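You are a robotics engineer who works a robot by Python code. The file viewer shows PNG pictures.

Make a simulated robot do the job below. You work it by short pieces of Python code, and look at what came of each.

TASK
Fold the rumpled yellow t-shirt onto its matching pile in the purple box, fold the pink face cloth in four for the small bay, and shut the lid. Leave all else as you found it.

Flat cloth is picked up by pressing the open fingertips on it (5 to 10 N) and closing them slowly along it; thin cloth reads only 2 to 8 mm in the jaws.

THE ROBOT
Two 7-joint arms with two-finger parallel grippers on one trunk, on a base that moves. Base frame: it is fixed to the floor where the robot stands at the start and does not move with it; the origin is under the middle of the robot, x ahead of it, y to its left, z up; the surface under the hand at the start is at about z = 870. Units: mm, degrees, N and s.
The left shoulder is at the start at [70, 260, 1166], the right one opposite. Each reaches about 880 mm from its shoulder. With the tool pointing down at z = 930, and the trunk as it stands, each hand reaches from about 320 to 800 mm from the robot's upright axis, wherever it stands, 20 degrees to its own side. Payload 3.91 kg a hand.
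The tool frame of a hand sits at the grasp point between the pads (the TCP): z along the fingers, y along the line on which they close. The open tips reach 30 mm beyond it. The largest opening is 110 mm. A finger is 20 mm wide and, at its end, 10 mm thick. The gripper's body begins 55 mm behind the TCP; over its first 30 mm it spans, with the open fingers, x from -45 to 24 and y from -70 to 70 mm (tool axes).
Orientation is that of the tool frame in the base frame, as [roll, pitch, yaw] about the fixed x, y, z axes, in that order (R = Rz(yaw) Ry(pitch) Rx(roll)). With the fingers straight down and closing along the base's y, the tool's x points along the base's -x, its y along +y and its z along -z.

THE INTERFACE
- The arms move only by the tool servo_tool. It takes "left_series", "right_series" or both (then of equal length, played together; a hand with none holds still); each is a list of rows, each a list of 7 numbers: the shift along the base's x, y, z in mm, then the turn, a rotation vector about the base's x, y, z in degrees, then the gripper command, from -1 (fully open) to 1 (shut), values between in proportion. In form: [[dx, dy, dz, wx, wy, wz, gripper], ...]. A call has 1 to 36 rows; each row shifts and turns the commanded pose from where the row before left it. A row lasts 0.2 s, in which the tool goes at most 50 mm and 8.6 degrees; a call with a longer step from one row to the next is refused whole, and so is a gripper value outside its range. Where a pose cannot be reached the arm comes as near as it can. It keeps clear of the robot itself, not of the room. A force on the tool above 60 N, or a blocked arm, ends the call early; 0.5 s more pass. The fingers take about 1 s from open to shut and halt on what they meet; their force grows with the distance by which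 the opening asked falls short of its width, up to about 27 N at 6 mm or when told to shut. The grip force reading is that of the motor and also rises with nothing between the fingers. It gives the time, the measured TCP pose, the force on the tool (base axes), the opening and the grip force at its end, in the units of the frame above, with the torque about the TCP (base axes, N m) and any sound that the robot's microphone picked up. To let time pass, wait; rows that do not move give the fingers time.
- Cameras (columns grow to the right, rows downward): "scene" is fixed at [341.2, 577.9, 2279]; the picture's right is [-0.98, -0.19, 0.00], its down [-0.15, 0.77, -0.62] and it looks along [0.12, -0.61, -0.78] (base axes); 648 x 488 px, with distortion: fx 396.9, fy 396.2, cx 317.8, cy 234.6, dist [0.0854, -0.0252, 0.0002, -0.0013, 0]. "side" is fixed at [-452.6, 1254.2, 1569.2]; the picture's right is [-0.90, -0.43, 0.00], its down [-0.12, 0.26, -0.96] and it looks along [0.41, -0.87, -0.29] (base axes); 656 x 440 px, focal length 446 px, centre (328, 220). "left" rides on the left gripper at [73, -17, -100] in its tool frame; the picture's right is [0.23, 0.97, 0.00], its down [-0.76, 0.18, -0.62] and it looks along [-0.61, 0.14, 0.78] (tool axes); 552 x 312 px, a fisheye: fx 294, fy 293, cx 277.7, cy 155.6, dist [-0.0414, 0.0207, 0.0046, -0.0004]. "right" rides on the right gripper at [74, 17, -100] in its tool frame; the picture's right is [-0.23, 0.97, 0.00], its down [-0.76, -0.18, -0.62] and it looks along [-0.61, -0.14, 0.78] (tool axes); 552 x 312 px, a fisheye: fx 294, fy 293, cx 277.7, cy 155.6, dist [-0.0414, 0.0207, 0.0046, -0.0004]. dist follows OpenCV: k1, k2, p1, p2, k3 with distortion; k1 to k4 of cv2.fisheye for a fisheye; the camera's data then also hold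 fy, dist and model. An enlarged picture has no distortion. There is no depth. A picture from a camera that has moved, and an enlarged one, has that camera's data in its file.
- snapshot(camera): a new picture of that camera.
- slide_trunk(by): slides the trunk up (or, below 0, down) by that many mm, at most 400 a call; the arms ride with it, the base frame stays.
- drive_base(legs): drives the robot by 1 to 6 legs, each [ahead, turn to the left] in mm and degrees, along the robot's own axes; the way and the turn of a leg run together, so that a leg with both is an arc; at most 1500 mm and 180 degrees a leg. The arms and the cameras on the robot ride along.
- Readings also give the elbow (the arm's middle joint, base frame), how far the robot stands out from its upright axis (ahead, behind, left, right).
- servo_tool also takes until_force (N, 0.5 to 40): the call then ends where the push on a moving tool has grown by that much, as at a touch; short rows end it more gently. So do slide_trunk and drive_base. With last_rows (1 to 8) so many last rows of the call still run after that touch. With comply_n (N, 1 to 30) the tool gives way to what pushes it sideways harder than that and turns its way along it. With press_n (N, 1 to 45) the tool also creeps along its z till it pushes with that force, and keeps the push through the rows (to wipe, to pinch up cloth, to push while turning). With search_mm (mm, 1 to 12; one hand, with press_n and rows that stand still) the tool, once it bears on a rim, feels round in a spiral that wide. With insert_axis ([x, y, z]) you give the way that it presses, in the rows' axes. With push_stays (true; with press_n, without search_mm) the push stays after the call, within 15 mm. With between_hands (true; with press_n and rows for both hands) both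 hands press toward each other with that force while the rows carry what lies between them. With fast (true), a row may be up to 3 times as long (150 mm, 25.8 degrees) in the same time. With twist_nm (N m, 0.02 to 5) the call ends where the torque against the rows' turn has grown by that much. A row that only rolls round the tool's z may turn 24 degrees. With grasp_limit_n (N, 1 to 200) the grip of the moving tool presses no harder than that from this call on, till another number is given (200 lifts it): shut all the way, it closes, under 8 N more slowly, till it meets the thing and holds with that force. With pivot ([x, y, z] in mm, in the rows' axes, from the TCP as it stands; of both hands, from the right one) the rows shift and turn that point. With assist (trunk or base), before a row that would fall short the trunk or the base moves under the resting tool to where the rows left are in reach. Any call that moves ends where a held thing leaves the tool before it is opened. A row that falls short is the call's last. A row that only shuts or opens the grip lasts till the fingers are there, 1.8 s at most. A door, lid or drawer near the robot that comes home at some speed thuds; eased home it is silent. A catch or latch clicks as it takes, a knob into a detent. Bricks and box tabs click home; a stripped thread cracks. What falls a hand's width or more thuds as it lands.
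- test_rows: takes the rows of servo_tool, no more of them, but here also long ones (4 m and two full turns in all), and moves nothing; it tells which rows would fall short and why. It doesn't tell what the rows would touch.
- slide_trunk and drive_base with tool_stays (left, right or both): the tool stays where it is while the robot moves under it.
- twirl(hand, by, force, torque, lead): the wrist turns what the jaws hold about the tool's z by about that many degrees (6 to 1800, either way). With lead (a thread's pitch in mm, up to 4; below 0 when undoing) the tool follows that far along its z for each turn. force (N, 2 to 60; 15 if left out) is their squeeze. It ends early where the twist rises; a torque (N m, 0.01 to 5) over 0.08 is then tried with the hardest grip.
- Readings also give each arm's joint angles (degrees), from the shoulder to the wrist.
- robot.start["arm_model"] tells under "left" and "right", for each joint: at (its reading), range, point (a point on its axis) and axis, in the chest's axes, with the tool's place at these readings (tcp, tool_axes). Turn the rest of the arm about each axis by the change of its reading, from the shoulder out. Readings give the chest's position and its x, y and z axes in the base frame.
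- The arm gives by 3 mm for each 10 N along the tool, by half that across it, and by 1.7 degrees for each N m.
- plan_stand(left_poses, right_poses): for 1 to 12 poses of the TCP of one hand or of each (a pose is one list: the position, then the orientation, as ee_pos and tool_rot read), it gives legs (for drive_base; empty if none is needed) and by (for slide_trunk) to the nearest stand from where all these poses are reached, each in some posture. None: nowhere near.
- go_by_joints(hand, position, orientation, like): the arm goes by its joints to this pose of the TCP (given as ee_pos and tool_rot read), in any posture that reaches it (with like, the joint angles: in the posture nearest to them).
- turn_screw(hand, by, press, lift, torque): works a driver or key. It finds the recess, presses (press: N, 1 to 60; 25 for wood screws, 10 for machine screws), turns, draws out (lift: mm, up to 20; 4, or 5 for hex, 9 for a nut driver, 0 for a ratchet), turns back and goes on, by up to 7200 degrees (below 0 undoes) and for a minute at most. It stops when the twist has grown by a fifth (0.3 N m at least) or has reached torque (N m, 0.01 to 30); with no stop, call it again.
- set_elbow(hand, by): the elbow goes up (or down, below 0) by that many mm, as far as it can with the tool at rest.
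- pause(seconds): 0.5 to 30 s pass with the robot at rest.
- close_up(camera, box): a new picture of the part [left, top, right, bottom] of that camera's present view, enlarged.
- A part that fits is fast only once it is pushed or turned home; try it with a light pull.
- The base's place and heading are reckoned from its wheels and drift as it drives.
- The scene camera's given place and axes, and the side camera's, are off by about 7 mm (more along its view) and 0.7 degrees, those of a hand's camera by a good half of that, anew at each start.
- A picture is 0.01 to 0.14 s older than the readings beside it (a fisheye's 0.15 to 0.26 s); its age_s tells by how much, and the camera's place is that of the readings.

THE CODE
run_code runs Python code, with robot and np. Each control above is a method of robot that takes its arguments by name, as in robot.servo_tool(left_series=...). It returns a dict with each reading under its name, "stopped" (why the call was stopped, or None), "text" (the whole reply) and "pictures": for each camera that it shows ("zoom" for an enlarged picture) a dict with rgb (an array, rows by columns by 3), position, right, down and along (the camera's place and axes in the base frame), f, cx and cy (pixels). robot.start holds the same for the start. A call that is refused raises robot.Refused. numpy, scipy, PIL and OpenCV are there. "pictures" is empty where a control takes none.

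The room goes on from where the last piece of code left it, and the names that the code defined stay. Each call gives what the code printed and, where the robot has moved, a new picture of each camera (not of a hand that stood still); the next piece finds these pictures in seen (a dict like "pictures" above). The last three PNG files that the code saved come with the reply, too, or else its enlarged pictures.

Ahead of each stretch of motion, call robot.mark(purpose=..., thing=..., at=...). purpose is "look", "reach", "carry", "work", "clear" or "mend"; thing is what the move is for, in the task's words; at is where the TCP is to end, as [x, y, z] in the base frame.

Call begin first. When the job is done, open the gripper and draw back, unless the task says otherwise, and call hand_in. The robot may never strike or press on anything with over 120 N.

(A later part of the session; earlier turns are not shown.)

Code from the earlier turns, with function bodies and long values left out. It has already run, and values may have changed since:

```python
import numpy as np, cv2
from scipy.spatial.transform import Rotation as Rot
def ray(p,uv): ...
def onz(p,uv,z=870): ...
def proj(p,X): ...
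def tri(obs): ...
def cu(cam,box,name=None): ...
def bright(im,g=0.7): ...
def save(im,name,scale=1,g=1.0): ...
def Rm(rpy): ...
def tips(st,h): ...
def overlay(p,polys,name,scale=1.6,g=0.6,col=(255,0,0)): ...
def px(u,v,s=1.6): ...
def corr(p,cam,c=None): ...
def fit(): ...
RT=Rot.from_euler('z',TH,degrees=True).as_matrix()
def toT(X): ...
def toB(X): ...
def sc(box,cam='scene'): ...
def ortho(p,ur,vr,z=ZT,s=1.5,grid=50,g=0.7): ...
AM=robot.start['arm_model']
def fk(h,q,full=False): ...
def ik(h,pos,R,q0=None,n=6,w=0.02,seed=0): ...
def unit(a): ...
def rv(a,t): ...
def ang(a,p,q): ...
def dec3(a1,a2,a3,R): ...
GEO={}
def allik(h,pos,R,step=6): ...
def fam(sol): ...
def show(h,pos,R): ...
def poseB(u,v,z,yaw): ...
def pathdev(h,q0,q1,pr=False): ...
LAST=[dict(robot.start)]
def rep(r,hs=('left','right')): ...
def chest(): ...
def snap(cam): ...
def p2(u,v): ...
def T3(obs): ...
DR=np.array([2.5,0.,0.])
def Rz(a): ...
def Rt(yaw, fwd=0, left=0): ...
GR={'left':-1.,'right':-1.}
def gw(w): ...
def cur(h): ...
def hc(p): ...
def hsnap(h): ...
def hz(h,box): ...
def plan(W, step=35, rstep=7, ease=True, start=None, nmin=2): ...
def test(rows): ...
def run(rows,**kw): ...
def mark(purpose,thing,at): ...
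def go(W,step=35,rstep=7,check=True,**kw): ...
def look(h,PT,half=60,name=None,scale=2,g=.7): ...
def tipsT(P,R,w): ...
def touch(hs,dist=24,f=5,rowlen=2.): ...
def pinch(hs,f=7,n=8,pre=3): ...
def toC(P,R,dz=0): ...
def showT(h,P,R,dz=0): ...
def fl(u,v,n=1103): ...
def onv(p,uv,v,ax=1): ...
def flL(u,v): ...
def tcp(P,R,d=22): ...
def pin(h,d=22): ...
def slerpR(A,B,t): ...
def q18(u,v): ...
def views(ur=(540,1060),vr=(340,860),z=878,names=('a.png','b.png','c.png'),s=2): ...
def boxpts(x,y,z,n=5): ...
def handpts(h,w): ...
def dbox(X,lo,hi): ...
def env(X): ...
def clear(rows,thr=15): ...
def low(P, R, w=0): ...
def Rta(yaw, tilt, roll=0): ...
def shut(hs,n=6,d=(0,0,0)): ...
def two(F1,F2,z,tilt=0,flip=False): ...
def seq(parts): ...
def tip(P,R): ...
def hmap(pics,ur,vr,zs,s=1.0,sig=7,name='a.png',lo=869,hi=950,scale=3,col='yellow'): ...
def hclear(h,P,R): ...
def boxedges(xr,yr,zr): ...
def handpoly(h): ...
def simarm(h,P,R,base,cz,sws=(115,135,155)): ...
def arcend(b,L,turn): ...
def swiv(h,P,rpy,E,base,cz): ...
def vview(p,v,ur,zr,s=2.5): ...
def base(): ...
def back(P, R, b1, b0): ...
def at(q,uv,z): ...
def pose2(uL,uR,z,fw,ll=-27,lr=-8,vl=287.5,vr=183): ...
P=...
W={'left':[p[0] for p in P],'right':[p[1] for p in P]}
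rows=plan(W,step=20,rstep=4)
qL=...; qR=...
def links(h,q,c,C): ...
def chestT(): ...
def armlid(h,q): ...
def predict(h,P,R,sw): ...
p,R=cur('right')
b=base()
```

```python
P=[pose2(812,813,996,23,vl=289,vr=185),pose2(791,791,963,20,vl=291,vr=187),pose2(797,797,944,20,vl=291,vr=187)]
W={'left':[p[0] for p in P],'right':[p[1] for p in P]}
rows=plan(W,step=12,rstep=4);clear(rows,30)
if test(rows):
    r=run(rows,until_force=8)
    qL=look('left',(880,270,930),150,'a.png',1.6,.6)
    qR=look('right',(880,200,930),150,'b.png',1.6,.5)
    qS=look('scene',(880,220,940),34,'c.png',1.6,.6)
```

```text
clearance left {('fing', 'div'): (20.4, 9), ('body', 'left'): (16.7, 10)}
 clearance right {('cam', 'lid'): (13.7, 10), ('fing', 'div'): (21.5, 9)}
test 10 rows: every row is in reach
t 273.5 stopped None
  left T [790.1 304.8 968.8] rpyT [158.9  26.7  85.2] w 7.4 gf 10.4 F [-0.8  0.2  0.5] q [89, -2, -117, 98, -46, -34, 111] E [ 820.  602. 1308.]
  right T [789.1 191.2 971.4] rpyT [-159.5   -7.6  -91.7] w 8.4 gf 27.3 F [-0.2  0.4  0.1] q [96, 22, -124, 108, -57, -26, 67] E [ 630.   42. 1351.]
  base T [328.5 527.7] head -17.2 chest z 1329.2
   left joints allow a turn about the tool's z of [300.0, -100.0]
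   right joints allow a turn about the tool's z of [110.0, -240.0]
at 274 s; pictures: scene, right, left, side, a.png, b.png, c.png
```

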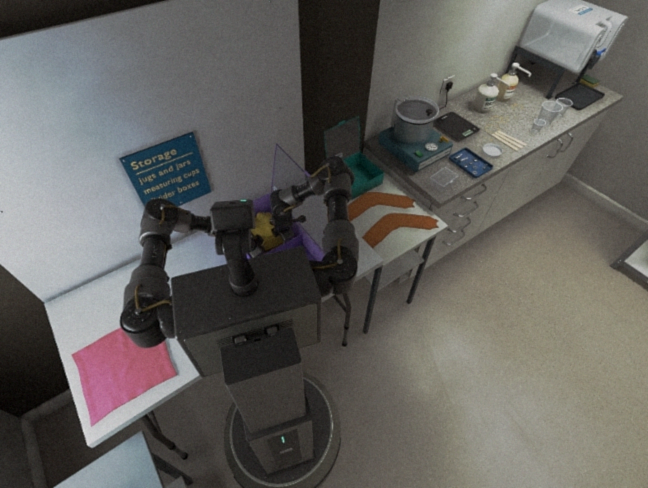

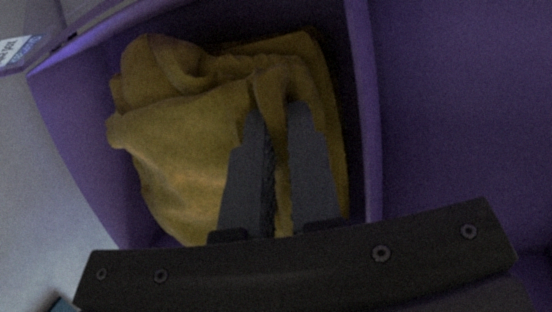

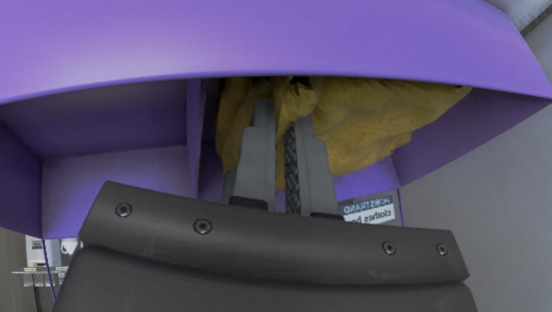

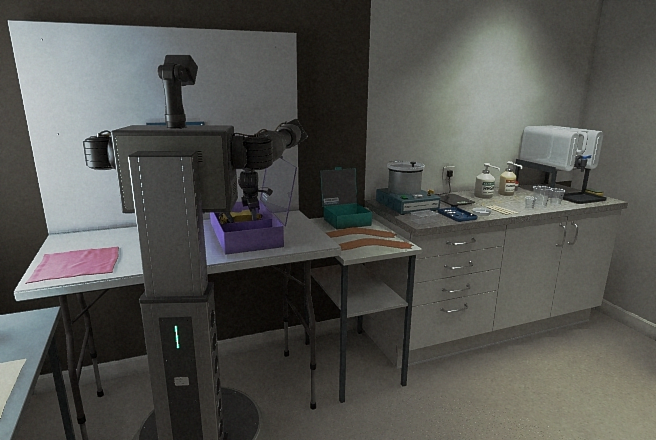

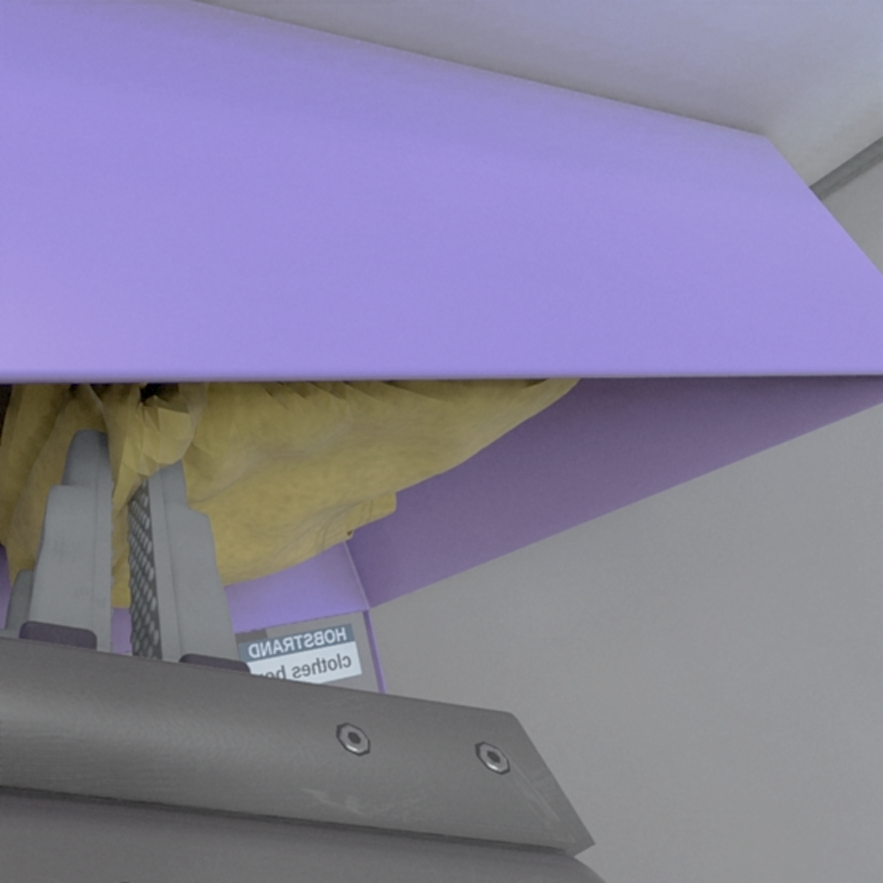

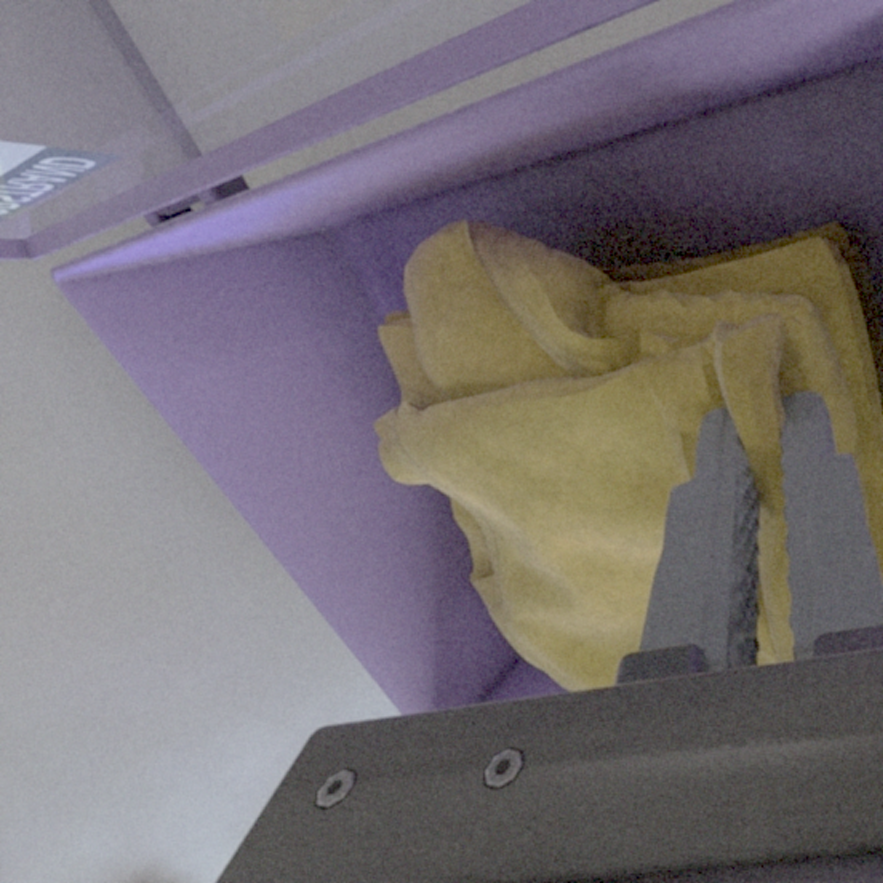

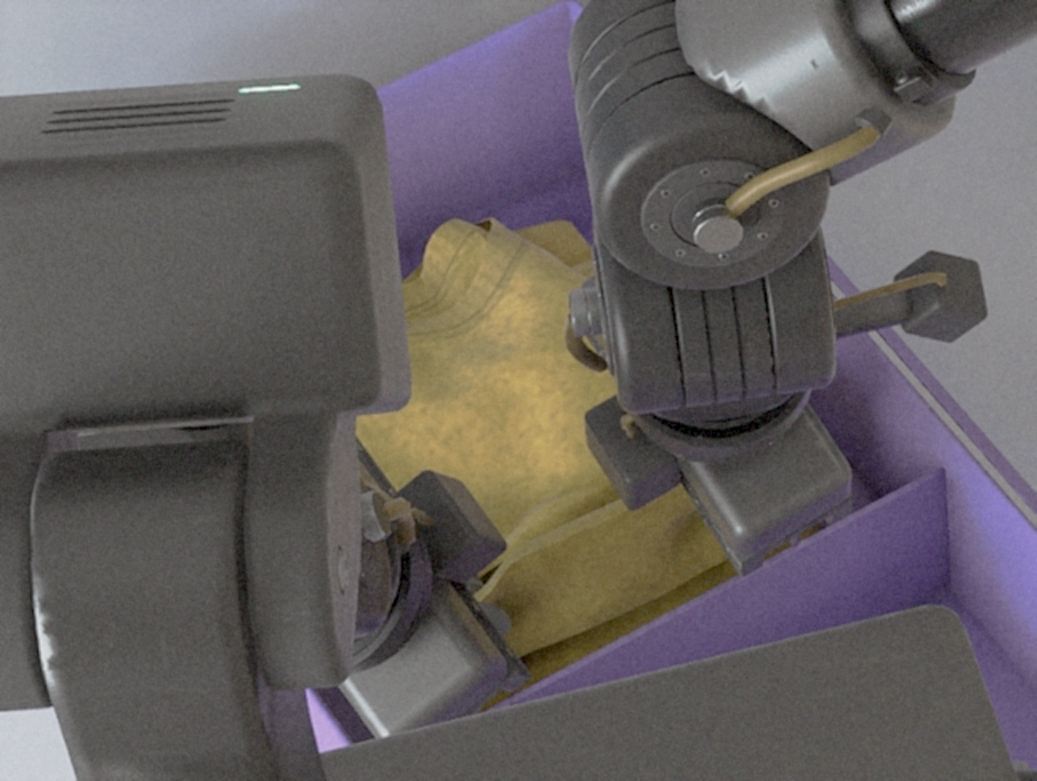

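```python
l,r_=pose2(788,788,940,21,vl=291,vr=188)
r1=plan({'left':[l],'right':[r_]},step=6,ease=False)
r1={h:np.r_[v,[[0,0,0,0,0,0,gw(g)] for g in(14,22,22)]] for h,v in r1.items()}
print(hclear('left',l[0],l[1])[:2],hclear('right',r_[0],r_[1])[:2])
A=Rt(90,12,-14);B=Rt(-90,12,0)
W={'left':[(l[0]+[-8,12,36],l[1],gw(22)),(tip((810,330,1040),A),Rt(90,16,-21),gw(45)),(tip((865,350,1075),A),A,gw(80))],
   'right':[(r_[0]+[-9,6,36],r_[1],gw(22)),(tip((812,196,1040),B),Rt(-90,16,-4),gw(45)),(tip((865,195,1085),B),B,gw(80))]}
G0=dict(GR);GR.update(left=gw(22),right=gw(22))
r2=plan(W,step=25,rstep=5,start={'left':l[:2],'right':r_[:2]});clear(r2,25);GR.update(G0)
rows={h:np.r_[r1[h],r2[h]] for h in r1}
mark('clear','yellow t-shirt',W['left'][-1][0])
if test(rows):
    r=run(rows)
    qL=look('left',(880,240,930),130,'b.png',1.6,.6)
    qR=look('right',(880,230,930),130,'c.png',1.6,.5)
    qS=look('scene',(880,220,940),34)
    Z,Q=hmap([qL,qR,qS],(750,1020),(110,360),np.arange(900,985,2.),lo=908,hi=975)
```

```text
(np.float64(1.5223663471381315), 'div') (np.float64(1.4232173074378371), 'div')
 clearance left {('fing', 'div'): (1.5, 1), ('body', 'left'): (13.1, 0)}
 clearance right {('fing', 'div'): (1.4, 0), ('cam', 'lid'): (13.3, 0)}
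test 14 rows: every row is in reach
t 277.8 stopped None
  left T [ 861.6  357.8 1103.7] rpyT [167.6  13.9  88. ] w 80.2 gf 0.1 F [-0.1  0.5  0. ] q [105, 5, -109, 94, -62, -2, 107] E [ 826.  647. 1421.]
  right T [ 860.9  195.1 1114.5] rpyT [-168.1   -0.1  -89.9] w 80.2 gf 0.1 F [ 0.2 -0.2 -0.3] q [109, 20, -116, 91, -63, 8, 55] E [ 623.   59. 1439.]
  base T [328.5 527.7] head -17.2 chest z 1331.3
   left joints allow a turn about the tool's z of [290.0, -70.0]
   right joints allow a turn about the tool's z of [120.0, -240.0]
at 278 s; pictures: scene, right, left, side, b.png, c.png, a.png
```

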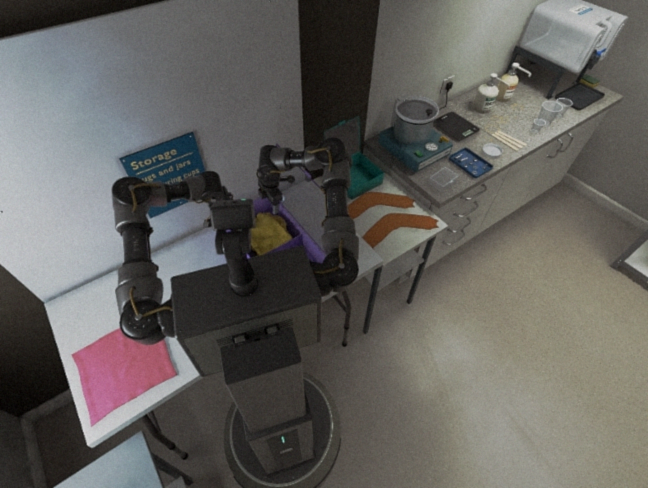

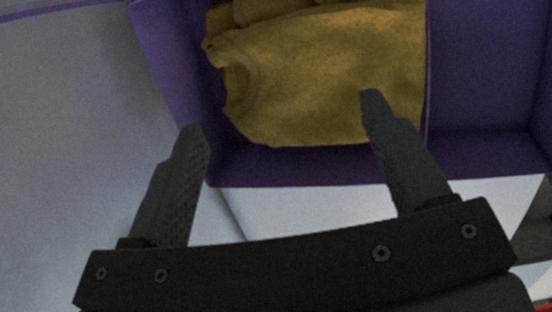

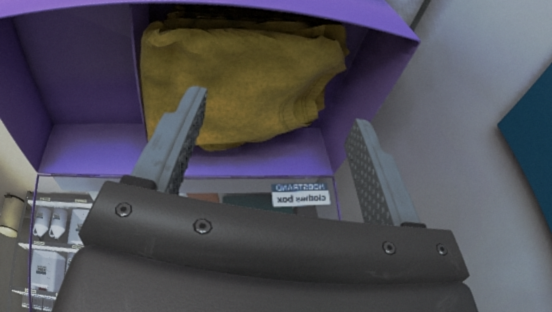

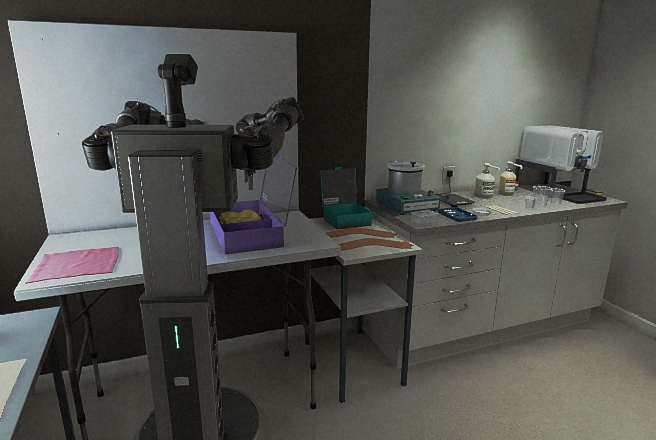

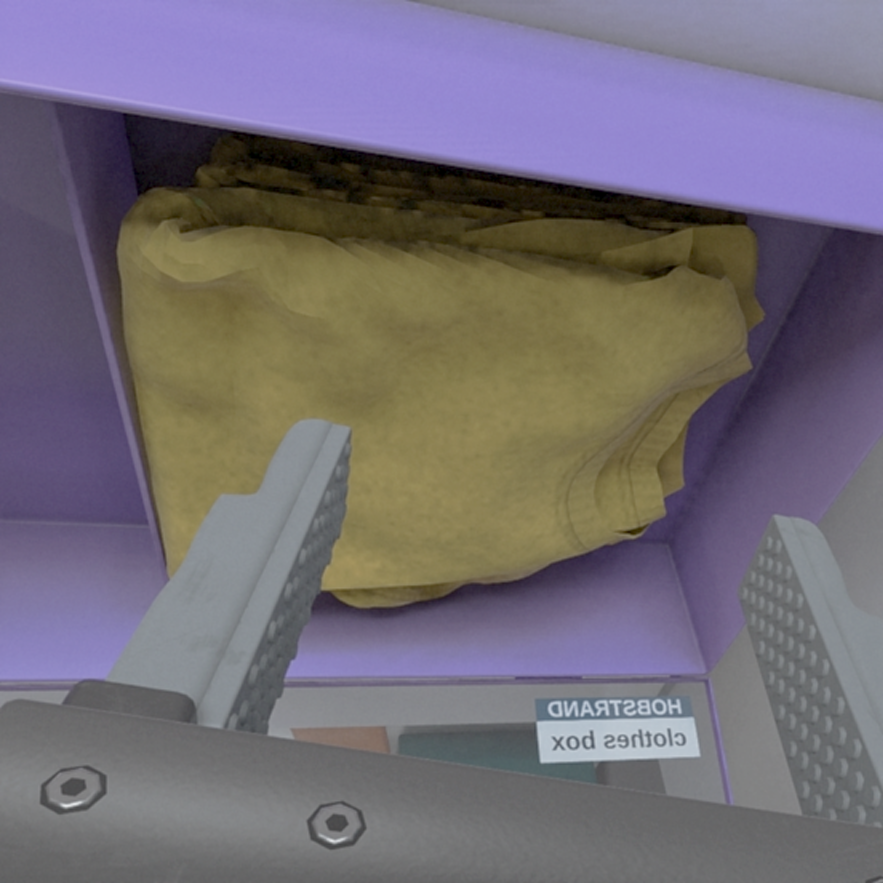

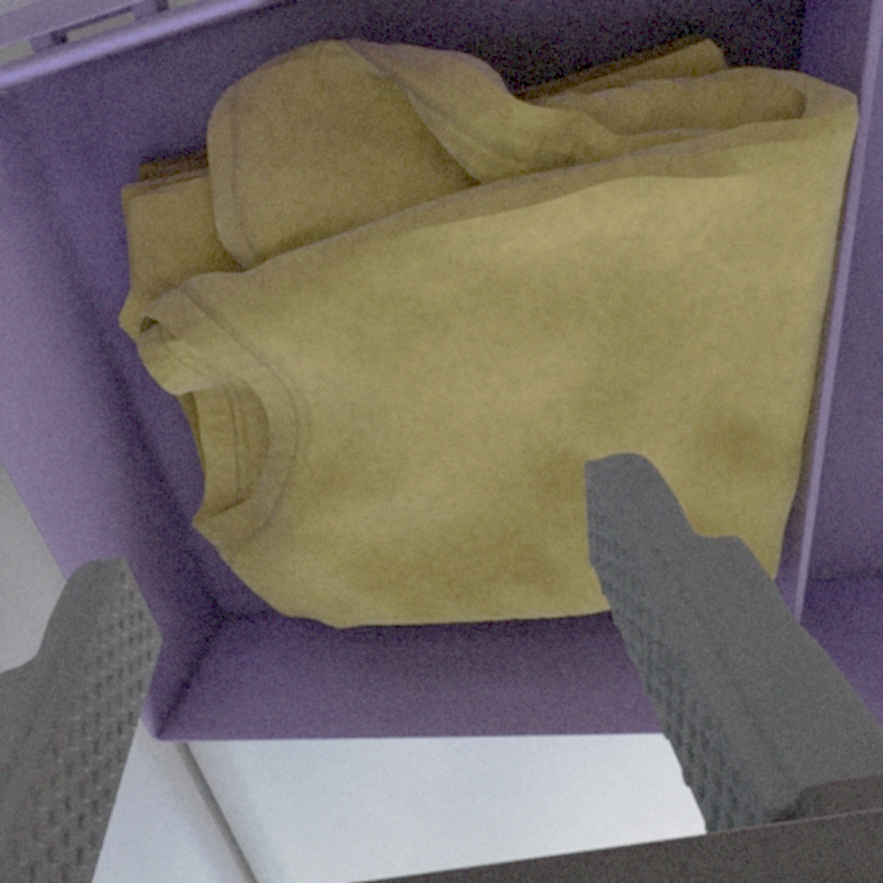

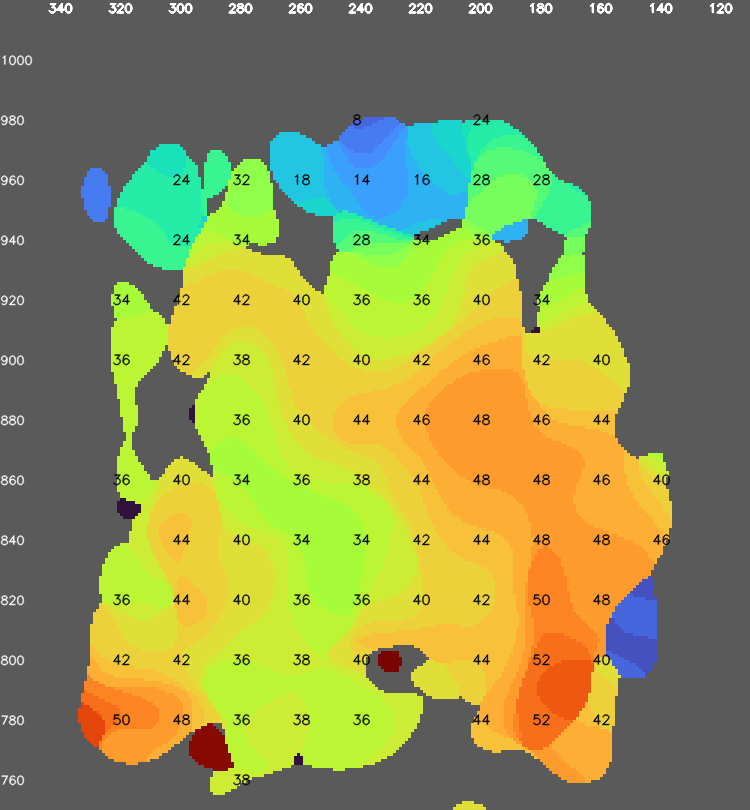

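```python
qS=look('scene',(880,210,940),30,'a.png',1.6,.6)
qD=look('side',(860,210,950),28,'b.png',1.6,.55)
save(ortho(qR,(740,1030),(100,365),z=930,s=3,g=.5),'c.png')
```

```text
at 278 s; pictures: a.png, b.png, c.png
```

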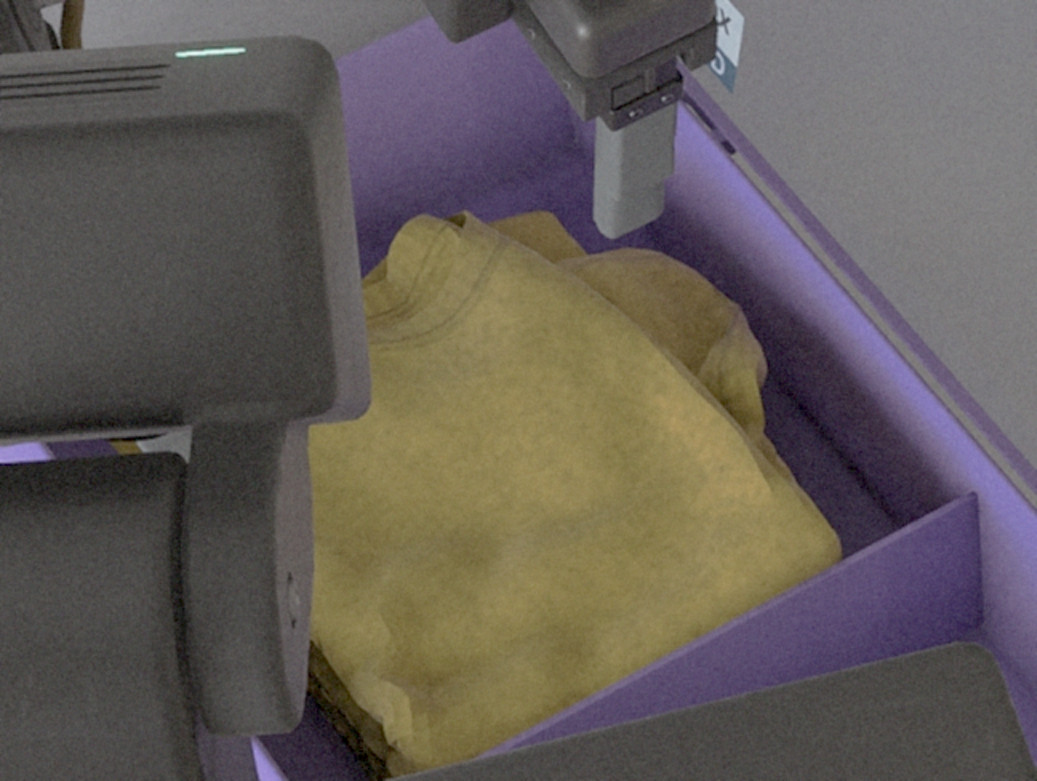

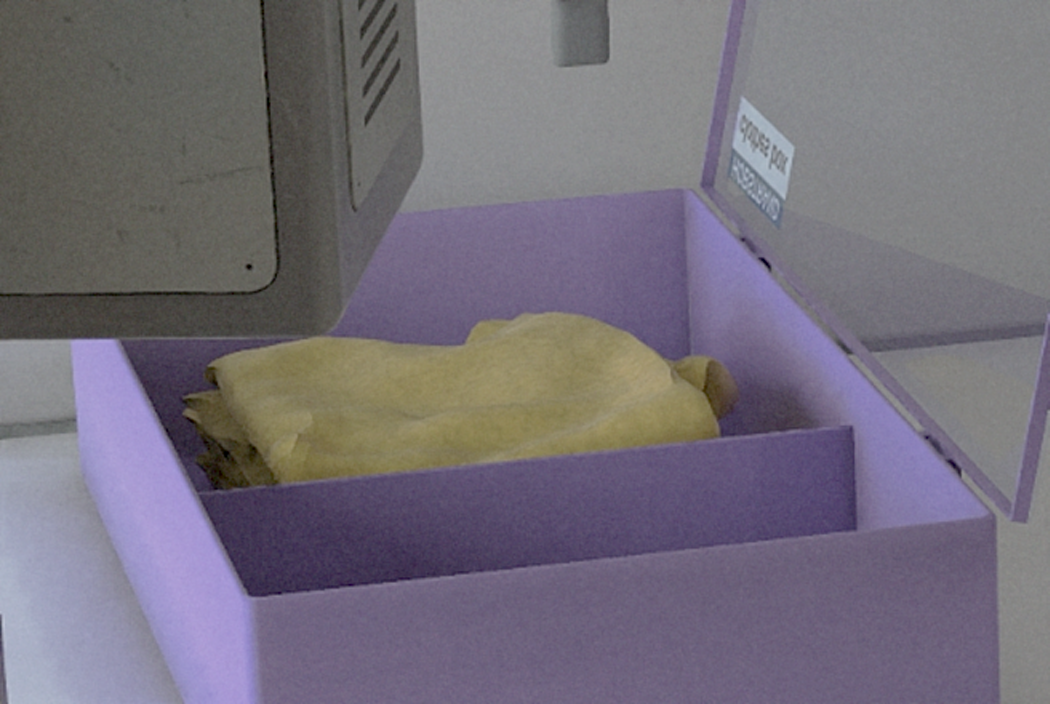

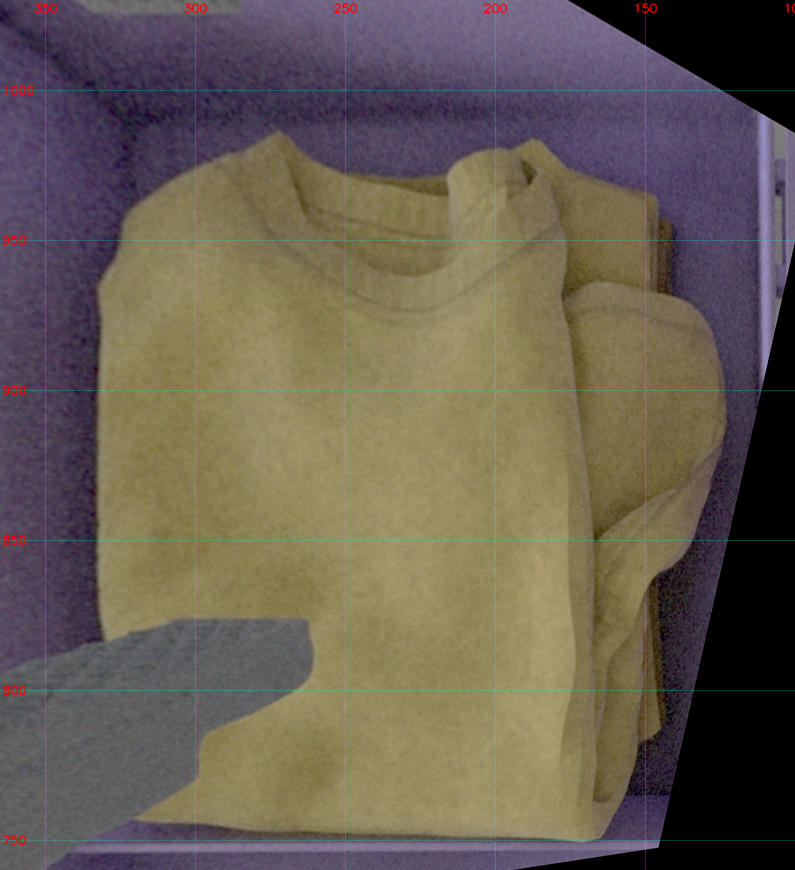

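```python
print('corner',T3([(qR,px(342,40)),(qS,px(739,308))]))
print('roll out',T3([(qR,px(470,55)),(qS,px(766,368))]),T3([(qR,px(470,55)),(qD,px(722,362))]))
print('seam in',T3([(qR,px(478,180)),(qS,px(697,376))]))
print('hem far',T3([(qR,px(222,92)),(qS,px(660,253))]))
print('collar L tip',T3([(qR,px(193,522)),(qL,px(751,369))]))
print('spine R',T3([(qR,px(857,98)),(qS,px(840,550))]))
print('pile FR',T3([(qR,px(122,187)),(qS,px(552,213))]))
for z in(910,925,940): print(z,at(qD,px(736,385),z),at(qD,px(700,357),z),at(qL,px(370,607),z))
q2=look('right',(880,150,925),60,'a.png',1.7,.5)
q3=look('scene',(880,150,925),14,'b.png',1.4,.6)
q4=look('side',(880,150,925),12,'c.png',1.4,.55)
```

```text
corner (array([884.6, 124.5, 923.7]), [0.2, 0.2])
roll out (array([848.1, 135.1, 934.6]), [0.3, 0.3]) (array([847.3, 136. , 945.6]), [1.7, 1.7])
seam in (array([847.7, 162.2, 949.3]), [0.5, 0.5])
hem far (array([928.4, 129.9, 914.4]), [1.2, 1.2])
collar L tip (array([989.5, 275.3, 922.1]), [0.5, 0.5])
spine R (array([755.9, 162.3, 951.4]), [0.2, 0.2])
pile FR (array([977.5, 148.3, 902.7]), [0.6, 0.6])
910 [931.7 114.1 910. ] [975. 119. 910.] [847.   89.2 910. ]
925 [883.3 124.7 925. ] [925.6 129.5 925. ] [845.7 109.6 925. ]
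940 [834.8 135.4 940. ] [876.2 140.  940. ] [844.3 129.9 940. ]
at 278 s; pictures: a.png, b.png, c.png
```

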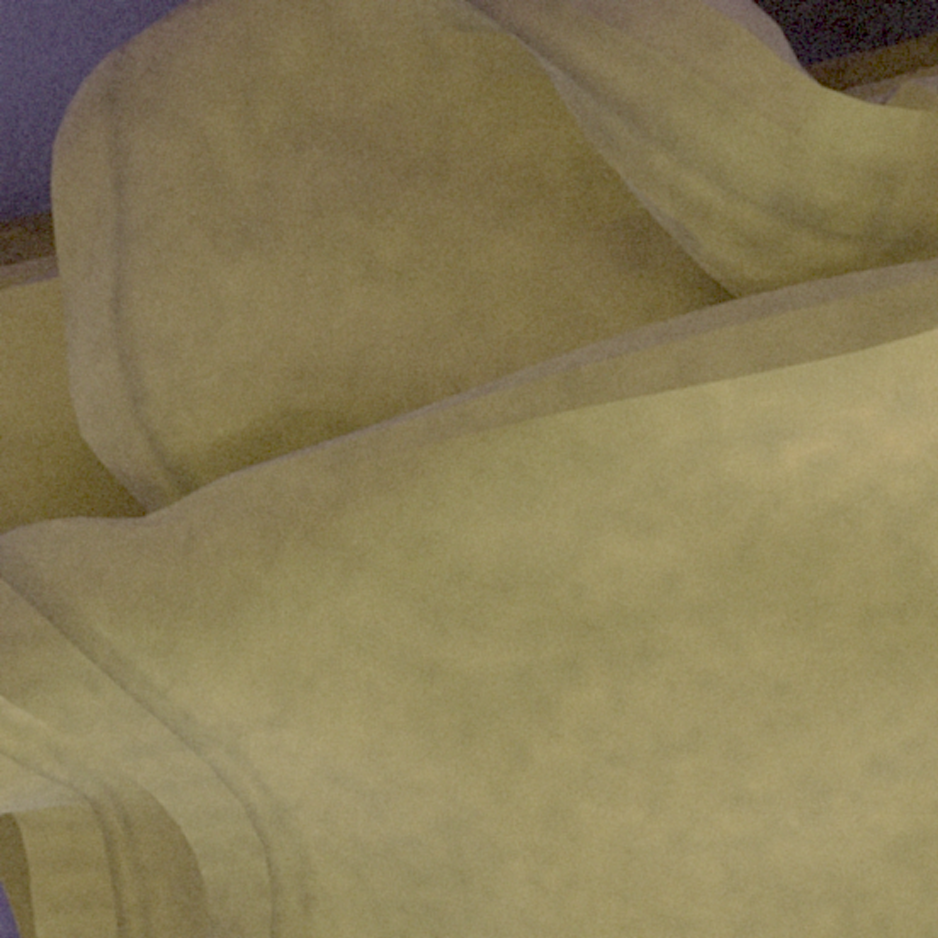

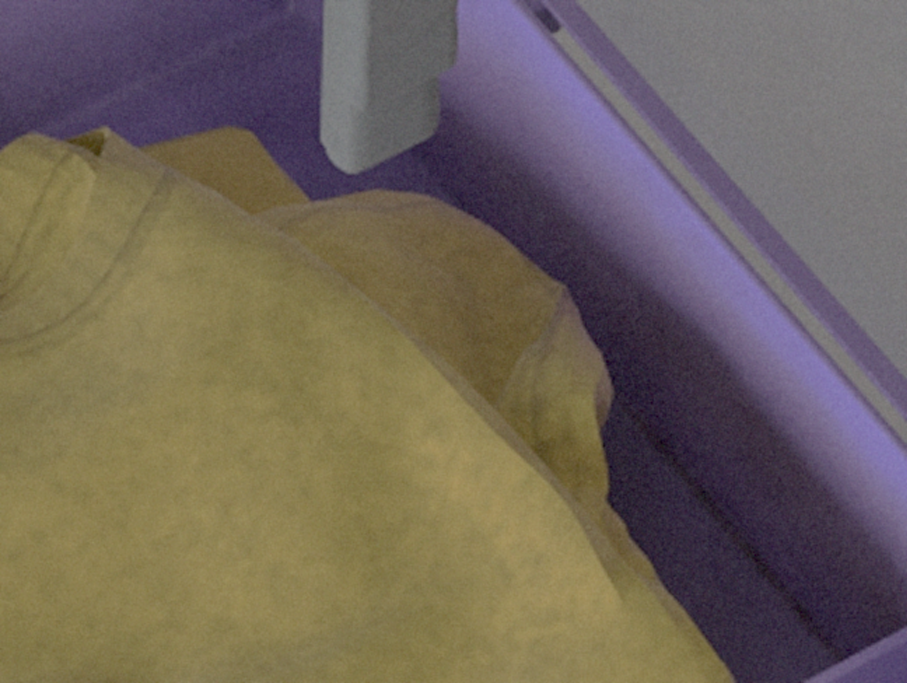

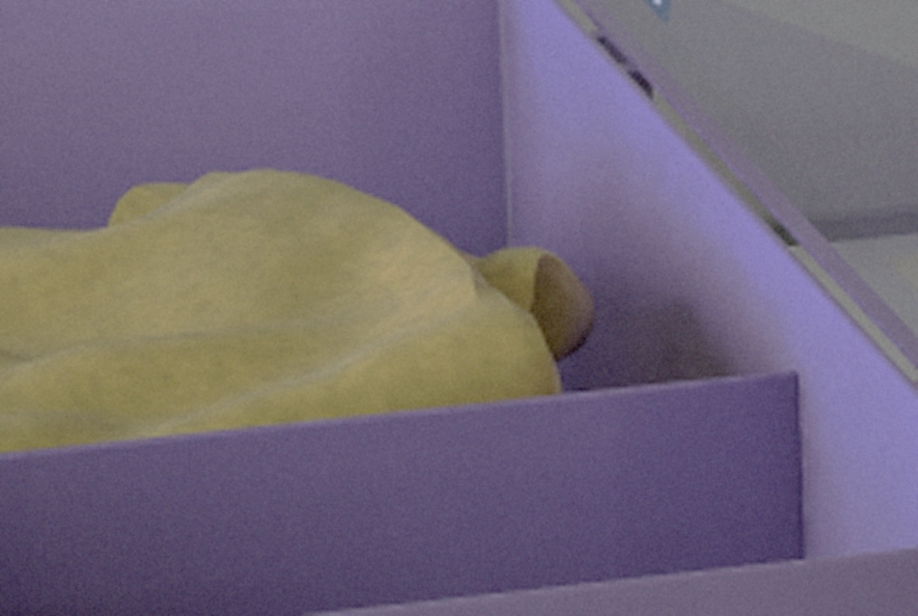

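```python
B=Rt(-90,6,-28);B2=Rt(-90,6,-12)
def lc(u,v,z,R=B): return low((u,v-8.8,z),R,0)
WA=[(lc(830,195,1010),B,1),(lc(818,150,950),B,1),(lc(818,133,916),B,1)]
WB=[(lc(850,137,914),B,1),(lc(880,148,916),B,1),(lc(900,156,918),B,1)]
WC=[(lc(902,168,950),B,1),(lc(890,192,990),B,gw(20))]
A=Rt(90,8,-10)
WLf=[(tip((800,520,1085),A),A,gw(45))]
r0=plan({'left':WLf},step=30)
r1=plan({'right':WA},step=22,rstep=5);clear(r1,25)
G0=dict(GR);GR['right']=1
r2=plan({'right':WB},step=12,start={'right':WA[-1][:2]},ease=False);clear(r2,25)
r3=plan({'right':WC},step=20,start={'right':WB[-1][:2]});clear(r3,25);GR.update(G0)
n1,n2=len(r1['right']),len(r2['right'])
rows=seq([('left',0,r0['left']),('right',1,r1['right']),('right',1+n1,r2['right']),('right',1+n1+n2,r3['right'])])
test(rows)
for P_ in(WA[-1],WB[-1]):
    s=predict('right',P_[0],P_[1],134);print(s[:8].round(),armlid('right',s[:7]))
```

```text
clearance right {('fing', 'right'): (4.1, 13), ('fing', 'lid'): (22.8, 12), ('cam', 'lid'): (5.1, 13), ('body', 'div'): (19.9, 13)}
 clearance right {('fing', 'right'): (4.1, 0), ('fing', 'lid'): (23.2, 0), ('body', 'div'): (17.1, 1), ('cam', 'lid'): (5.1, 0)}
 clearance right {}
test 28 rows: every row is in reach
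[  89.    9. -122.   80.  -78.  -17.   58.    6.] ([240, 103, 103, 152, 115], [[418, 209, 1329], [667, 117, 1306], [810, 257, 1185], [799, 232, 1112]])
[  82.   -1. -110.   47.  -80.  -19.   34.    4.] ([244, 142, 142, 172, 136], [[424, 228, 1315], [682, 183, 1267], [887, 268, 1192], [881, 252, 1116]])
at 278 s; pictures: scene, side
```

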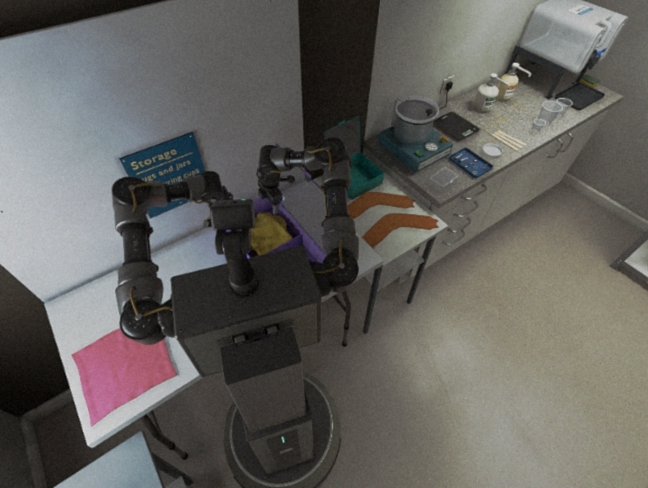

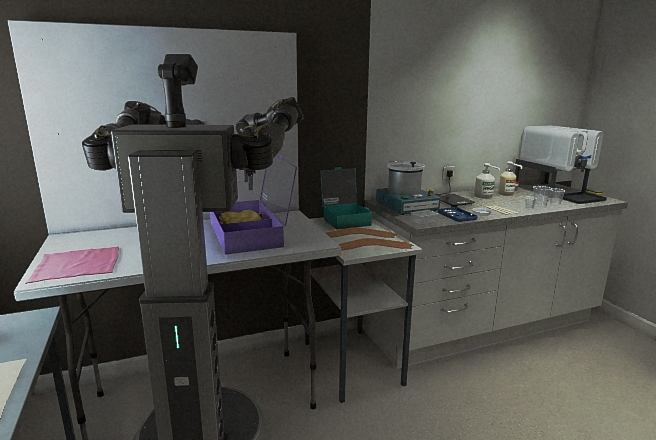

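```python
WA=[(lc(830,200,1015),B,1),(lc(818,155,950),B,1),(lc(818,138,916),B,1)]
WB=[(lc(850,139,914),B,1),(lc(880,148,916),B,1),(lc(900,157,918),B,1)]
WC=[(lc(902,169,950),B,1),(lc(880,196,1000),Rt(-90,6,-22),gw(35)),(tip((850,200,1035),B2),B2,gw(65))]
r1=plan({'right':WA},step=22,rstep=5);clear(r1,25)
G0=dict(GR);GR['right']=1
r2=plan({'right':WB},step=12,start={'right':WA[-1][:2]},ease=False);clear(r2,25)
r3=plan({'right':WC},step=20,start={'right':WB[-1][:2]});clear(r3,25);GR.update(G0)
n1,n2=len(r1['right']),len(r2['right'])
rows=seq([('left',0,r0['left']),('right',1,r1['right']),('right',1+n1,r2['right']),('right',1+n1+n2,r3['right'])])
mark('work','yellow t-shirt',WB[-1][0])
if test(rows):
    r=run(rows)
    qR=look('right',(880,220,930),150,'c.png',1.6,.5)
    qS=look('scene',(880,210,940),30,'a.png',1.6,.6)
    qD=look('side',(860,210,950),28,'b.png',1.6,.55)
```

```text
clearance right {('fing', 'right'): (9.1, 13), ('cam', 'lid'): (9.9, 13), ('body', 'div'): (19.9, 13)}
 clearance right {('fing', 'right'): (9.1, 0), ('body', 'div'): (17.1, 1), ('cam', 'lid'): (9.8, 1)}
 clearance right {}
test 31 rows: every row is in reach
t 284.5 stopped None
  left T [ 798.2  525.2 1114.2] rpyT [172.2   9.9  89.6] w 44.2 gf 0.0 F [-0.2  0.5 -0.2] q [111, 24, -110, 128, -65, -3, 119] E [ 833.  780. 1450.]
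  right T [ 849.7  206.9 1064.8] rpyT [-173.6  -12.1  -90.8] w 65.5 gf 0.1 F [ 0.2 -0.2 -0.3] q [105, 9, -121, 87, -70, 5, 59] E [ 660.  117. 1417.]
  base T [328.5 527.7] head -17.2 chest z 1331.6
   left joints allow a turn about the tool's z of [290.0, -50.0]
   right joints allow a turn about the tool's z of [110.0, -240.0]
at 284 s; pictures: scene, right, left, side, c.png, a.png, b.png
```

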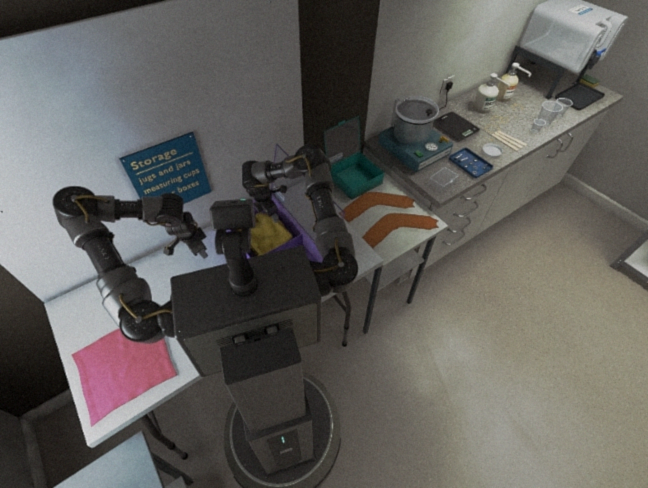

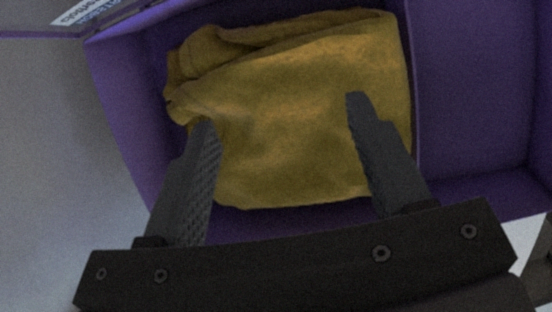

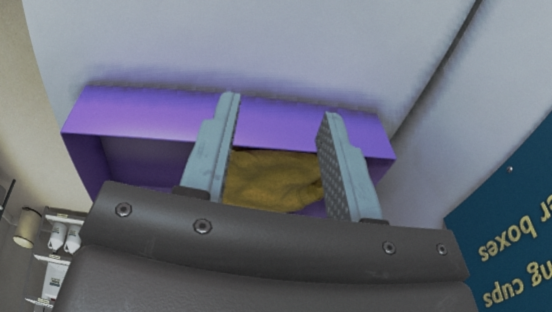

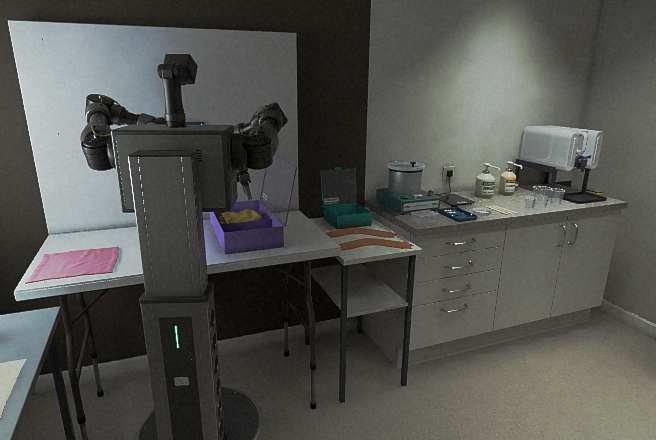

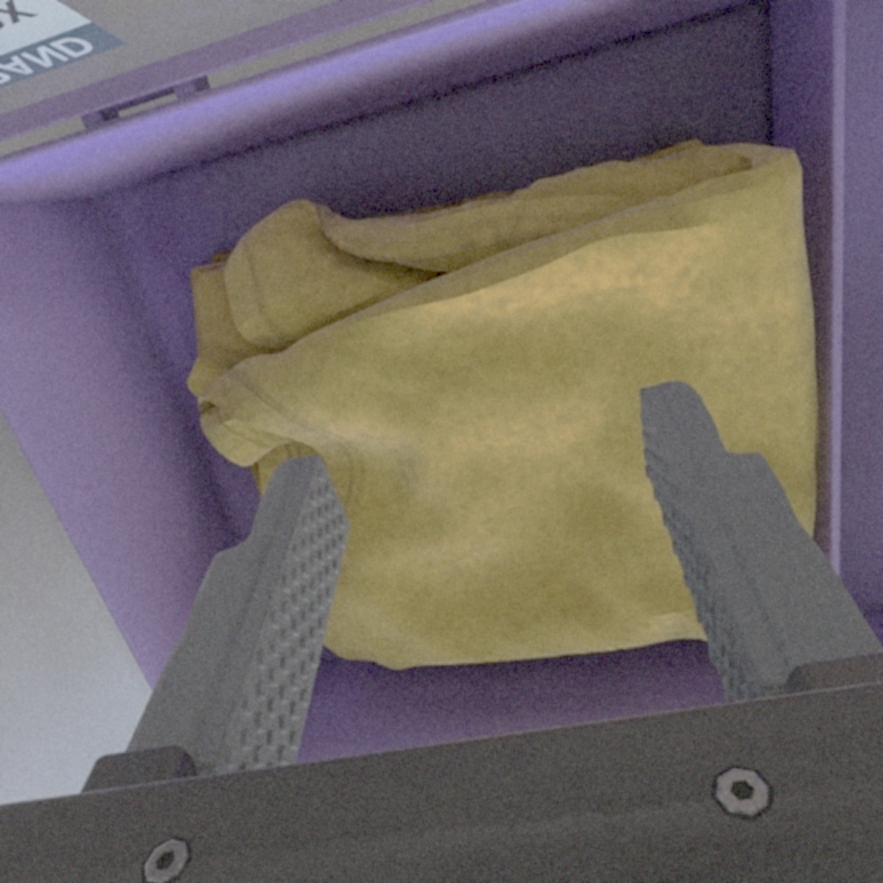

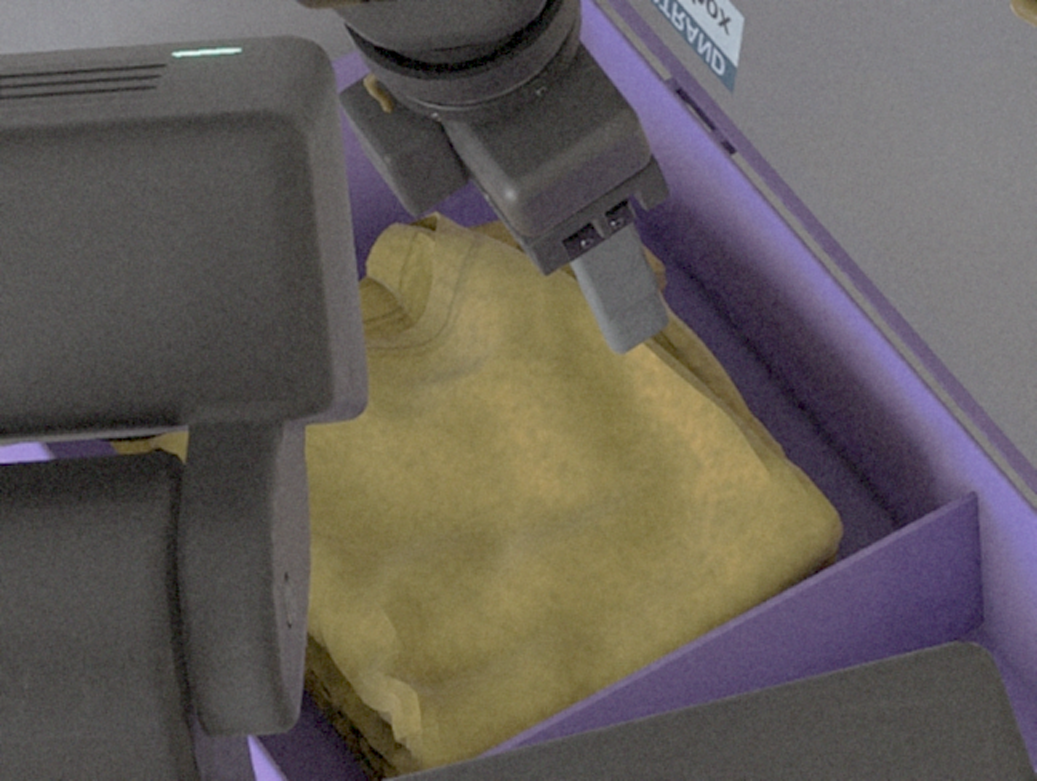

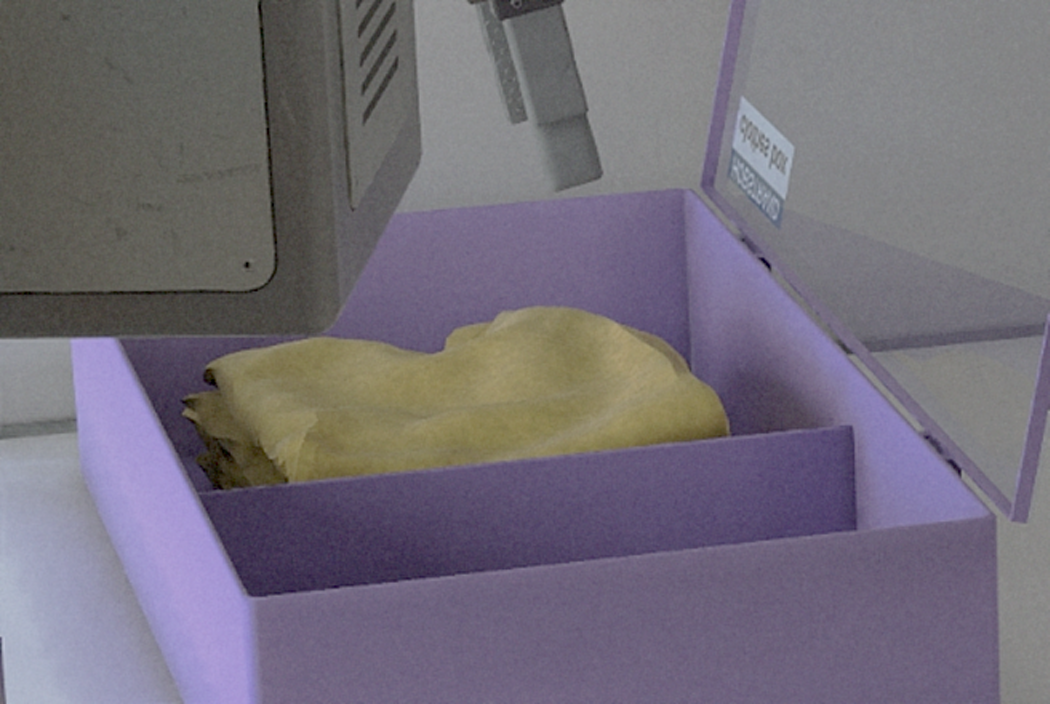

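```python
B3=Rt(-90,3,-10)
W={'right':[(low((855,200,975),B3,65),B3,gw(65)),(low((855,195,950),B3,65),B3,None),(low((855,190,926),B3,65),B3,None)]}
r1=plan(W,step=15);clear(r1,25)
r1['right']=np.r_[r1['right'],[[0,0,0,0,0,0,gw(65)]]]
B4=Rt(-90,8,-6)
r2=plan({'right':[(low((855,196,975),B3,65),B3,None),(tip((860,235,1085),B4),B4,gw(60))]},step=30,start={'right':W['right'][-1][:2]})
rows={'right':np.r_[r1['right'],r2['right']]}
mark('work','yellow t-shirt',W['right'][-1][0])
if test(rows):
    r=run(rows)
    qR=look('right',(880,220,930),140,'c.png',1.6,.5)
    qS=look('scene',(880,210,940),30)
    qD=look('side',(860,210,950),28,'b.png',1.6,.55)
    qL=look('left',(880,240,940),90)
    Z,Q=hmap([qL,qR,qS,qD],(750,1020),(110,360),np.arange(900,985,2.),lo=908,hi=975)
```

```text
clearance right {('cam', 'lid'): (23.8, 9)}
test 17 rows: every row is in reach
t 288.2 stopped None
  right T [ 858.2  238.4 1113.7] rpyT [-172.2   -5.9  -90.3] w 60.5 gf 0.0 F [ 0.1 -0.4 -0.5] q [110, 10, -116, 88, -70, 10, 59] E [ 651.  115. 1443.]
  base T [328.5 527.7] head -17.2 chest z 1330.3
   right joints allow a turn about the tool's z of [110.0, -240.0]
at 288 s; pictures: scene, right, side, c.png, b.png, a.png
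```

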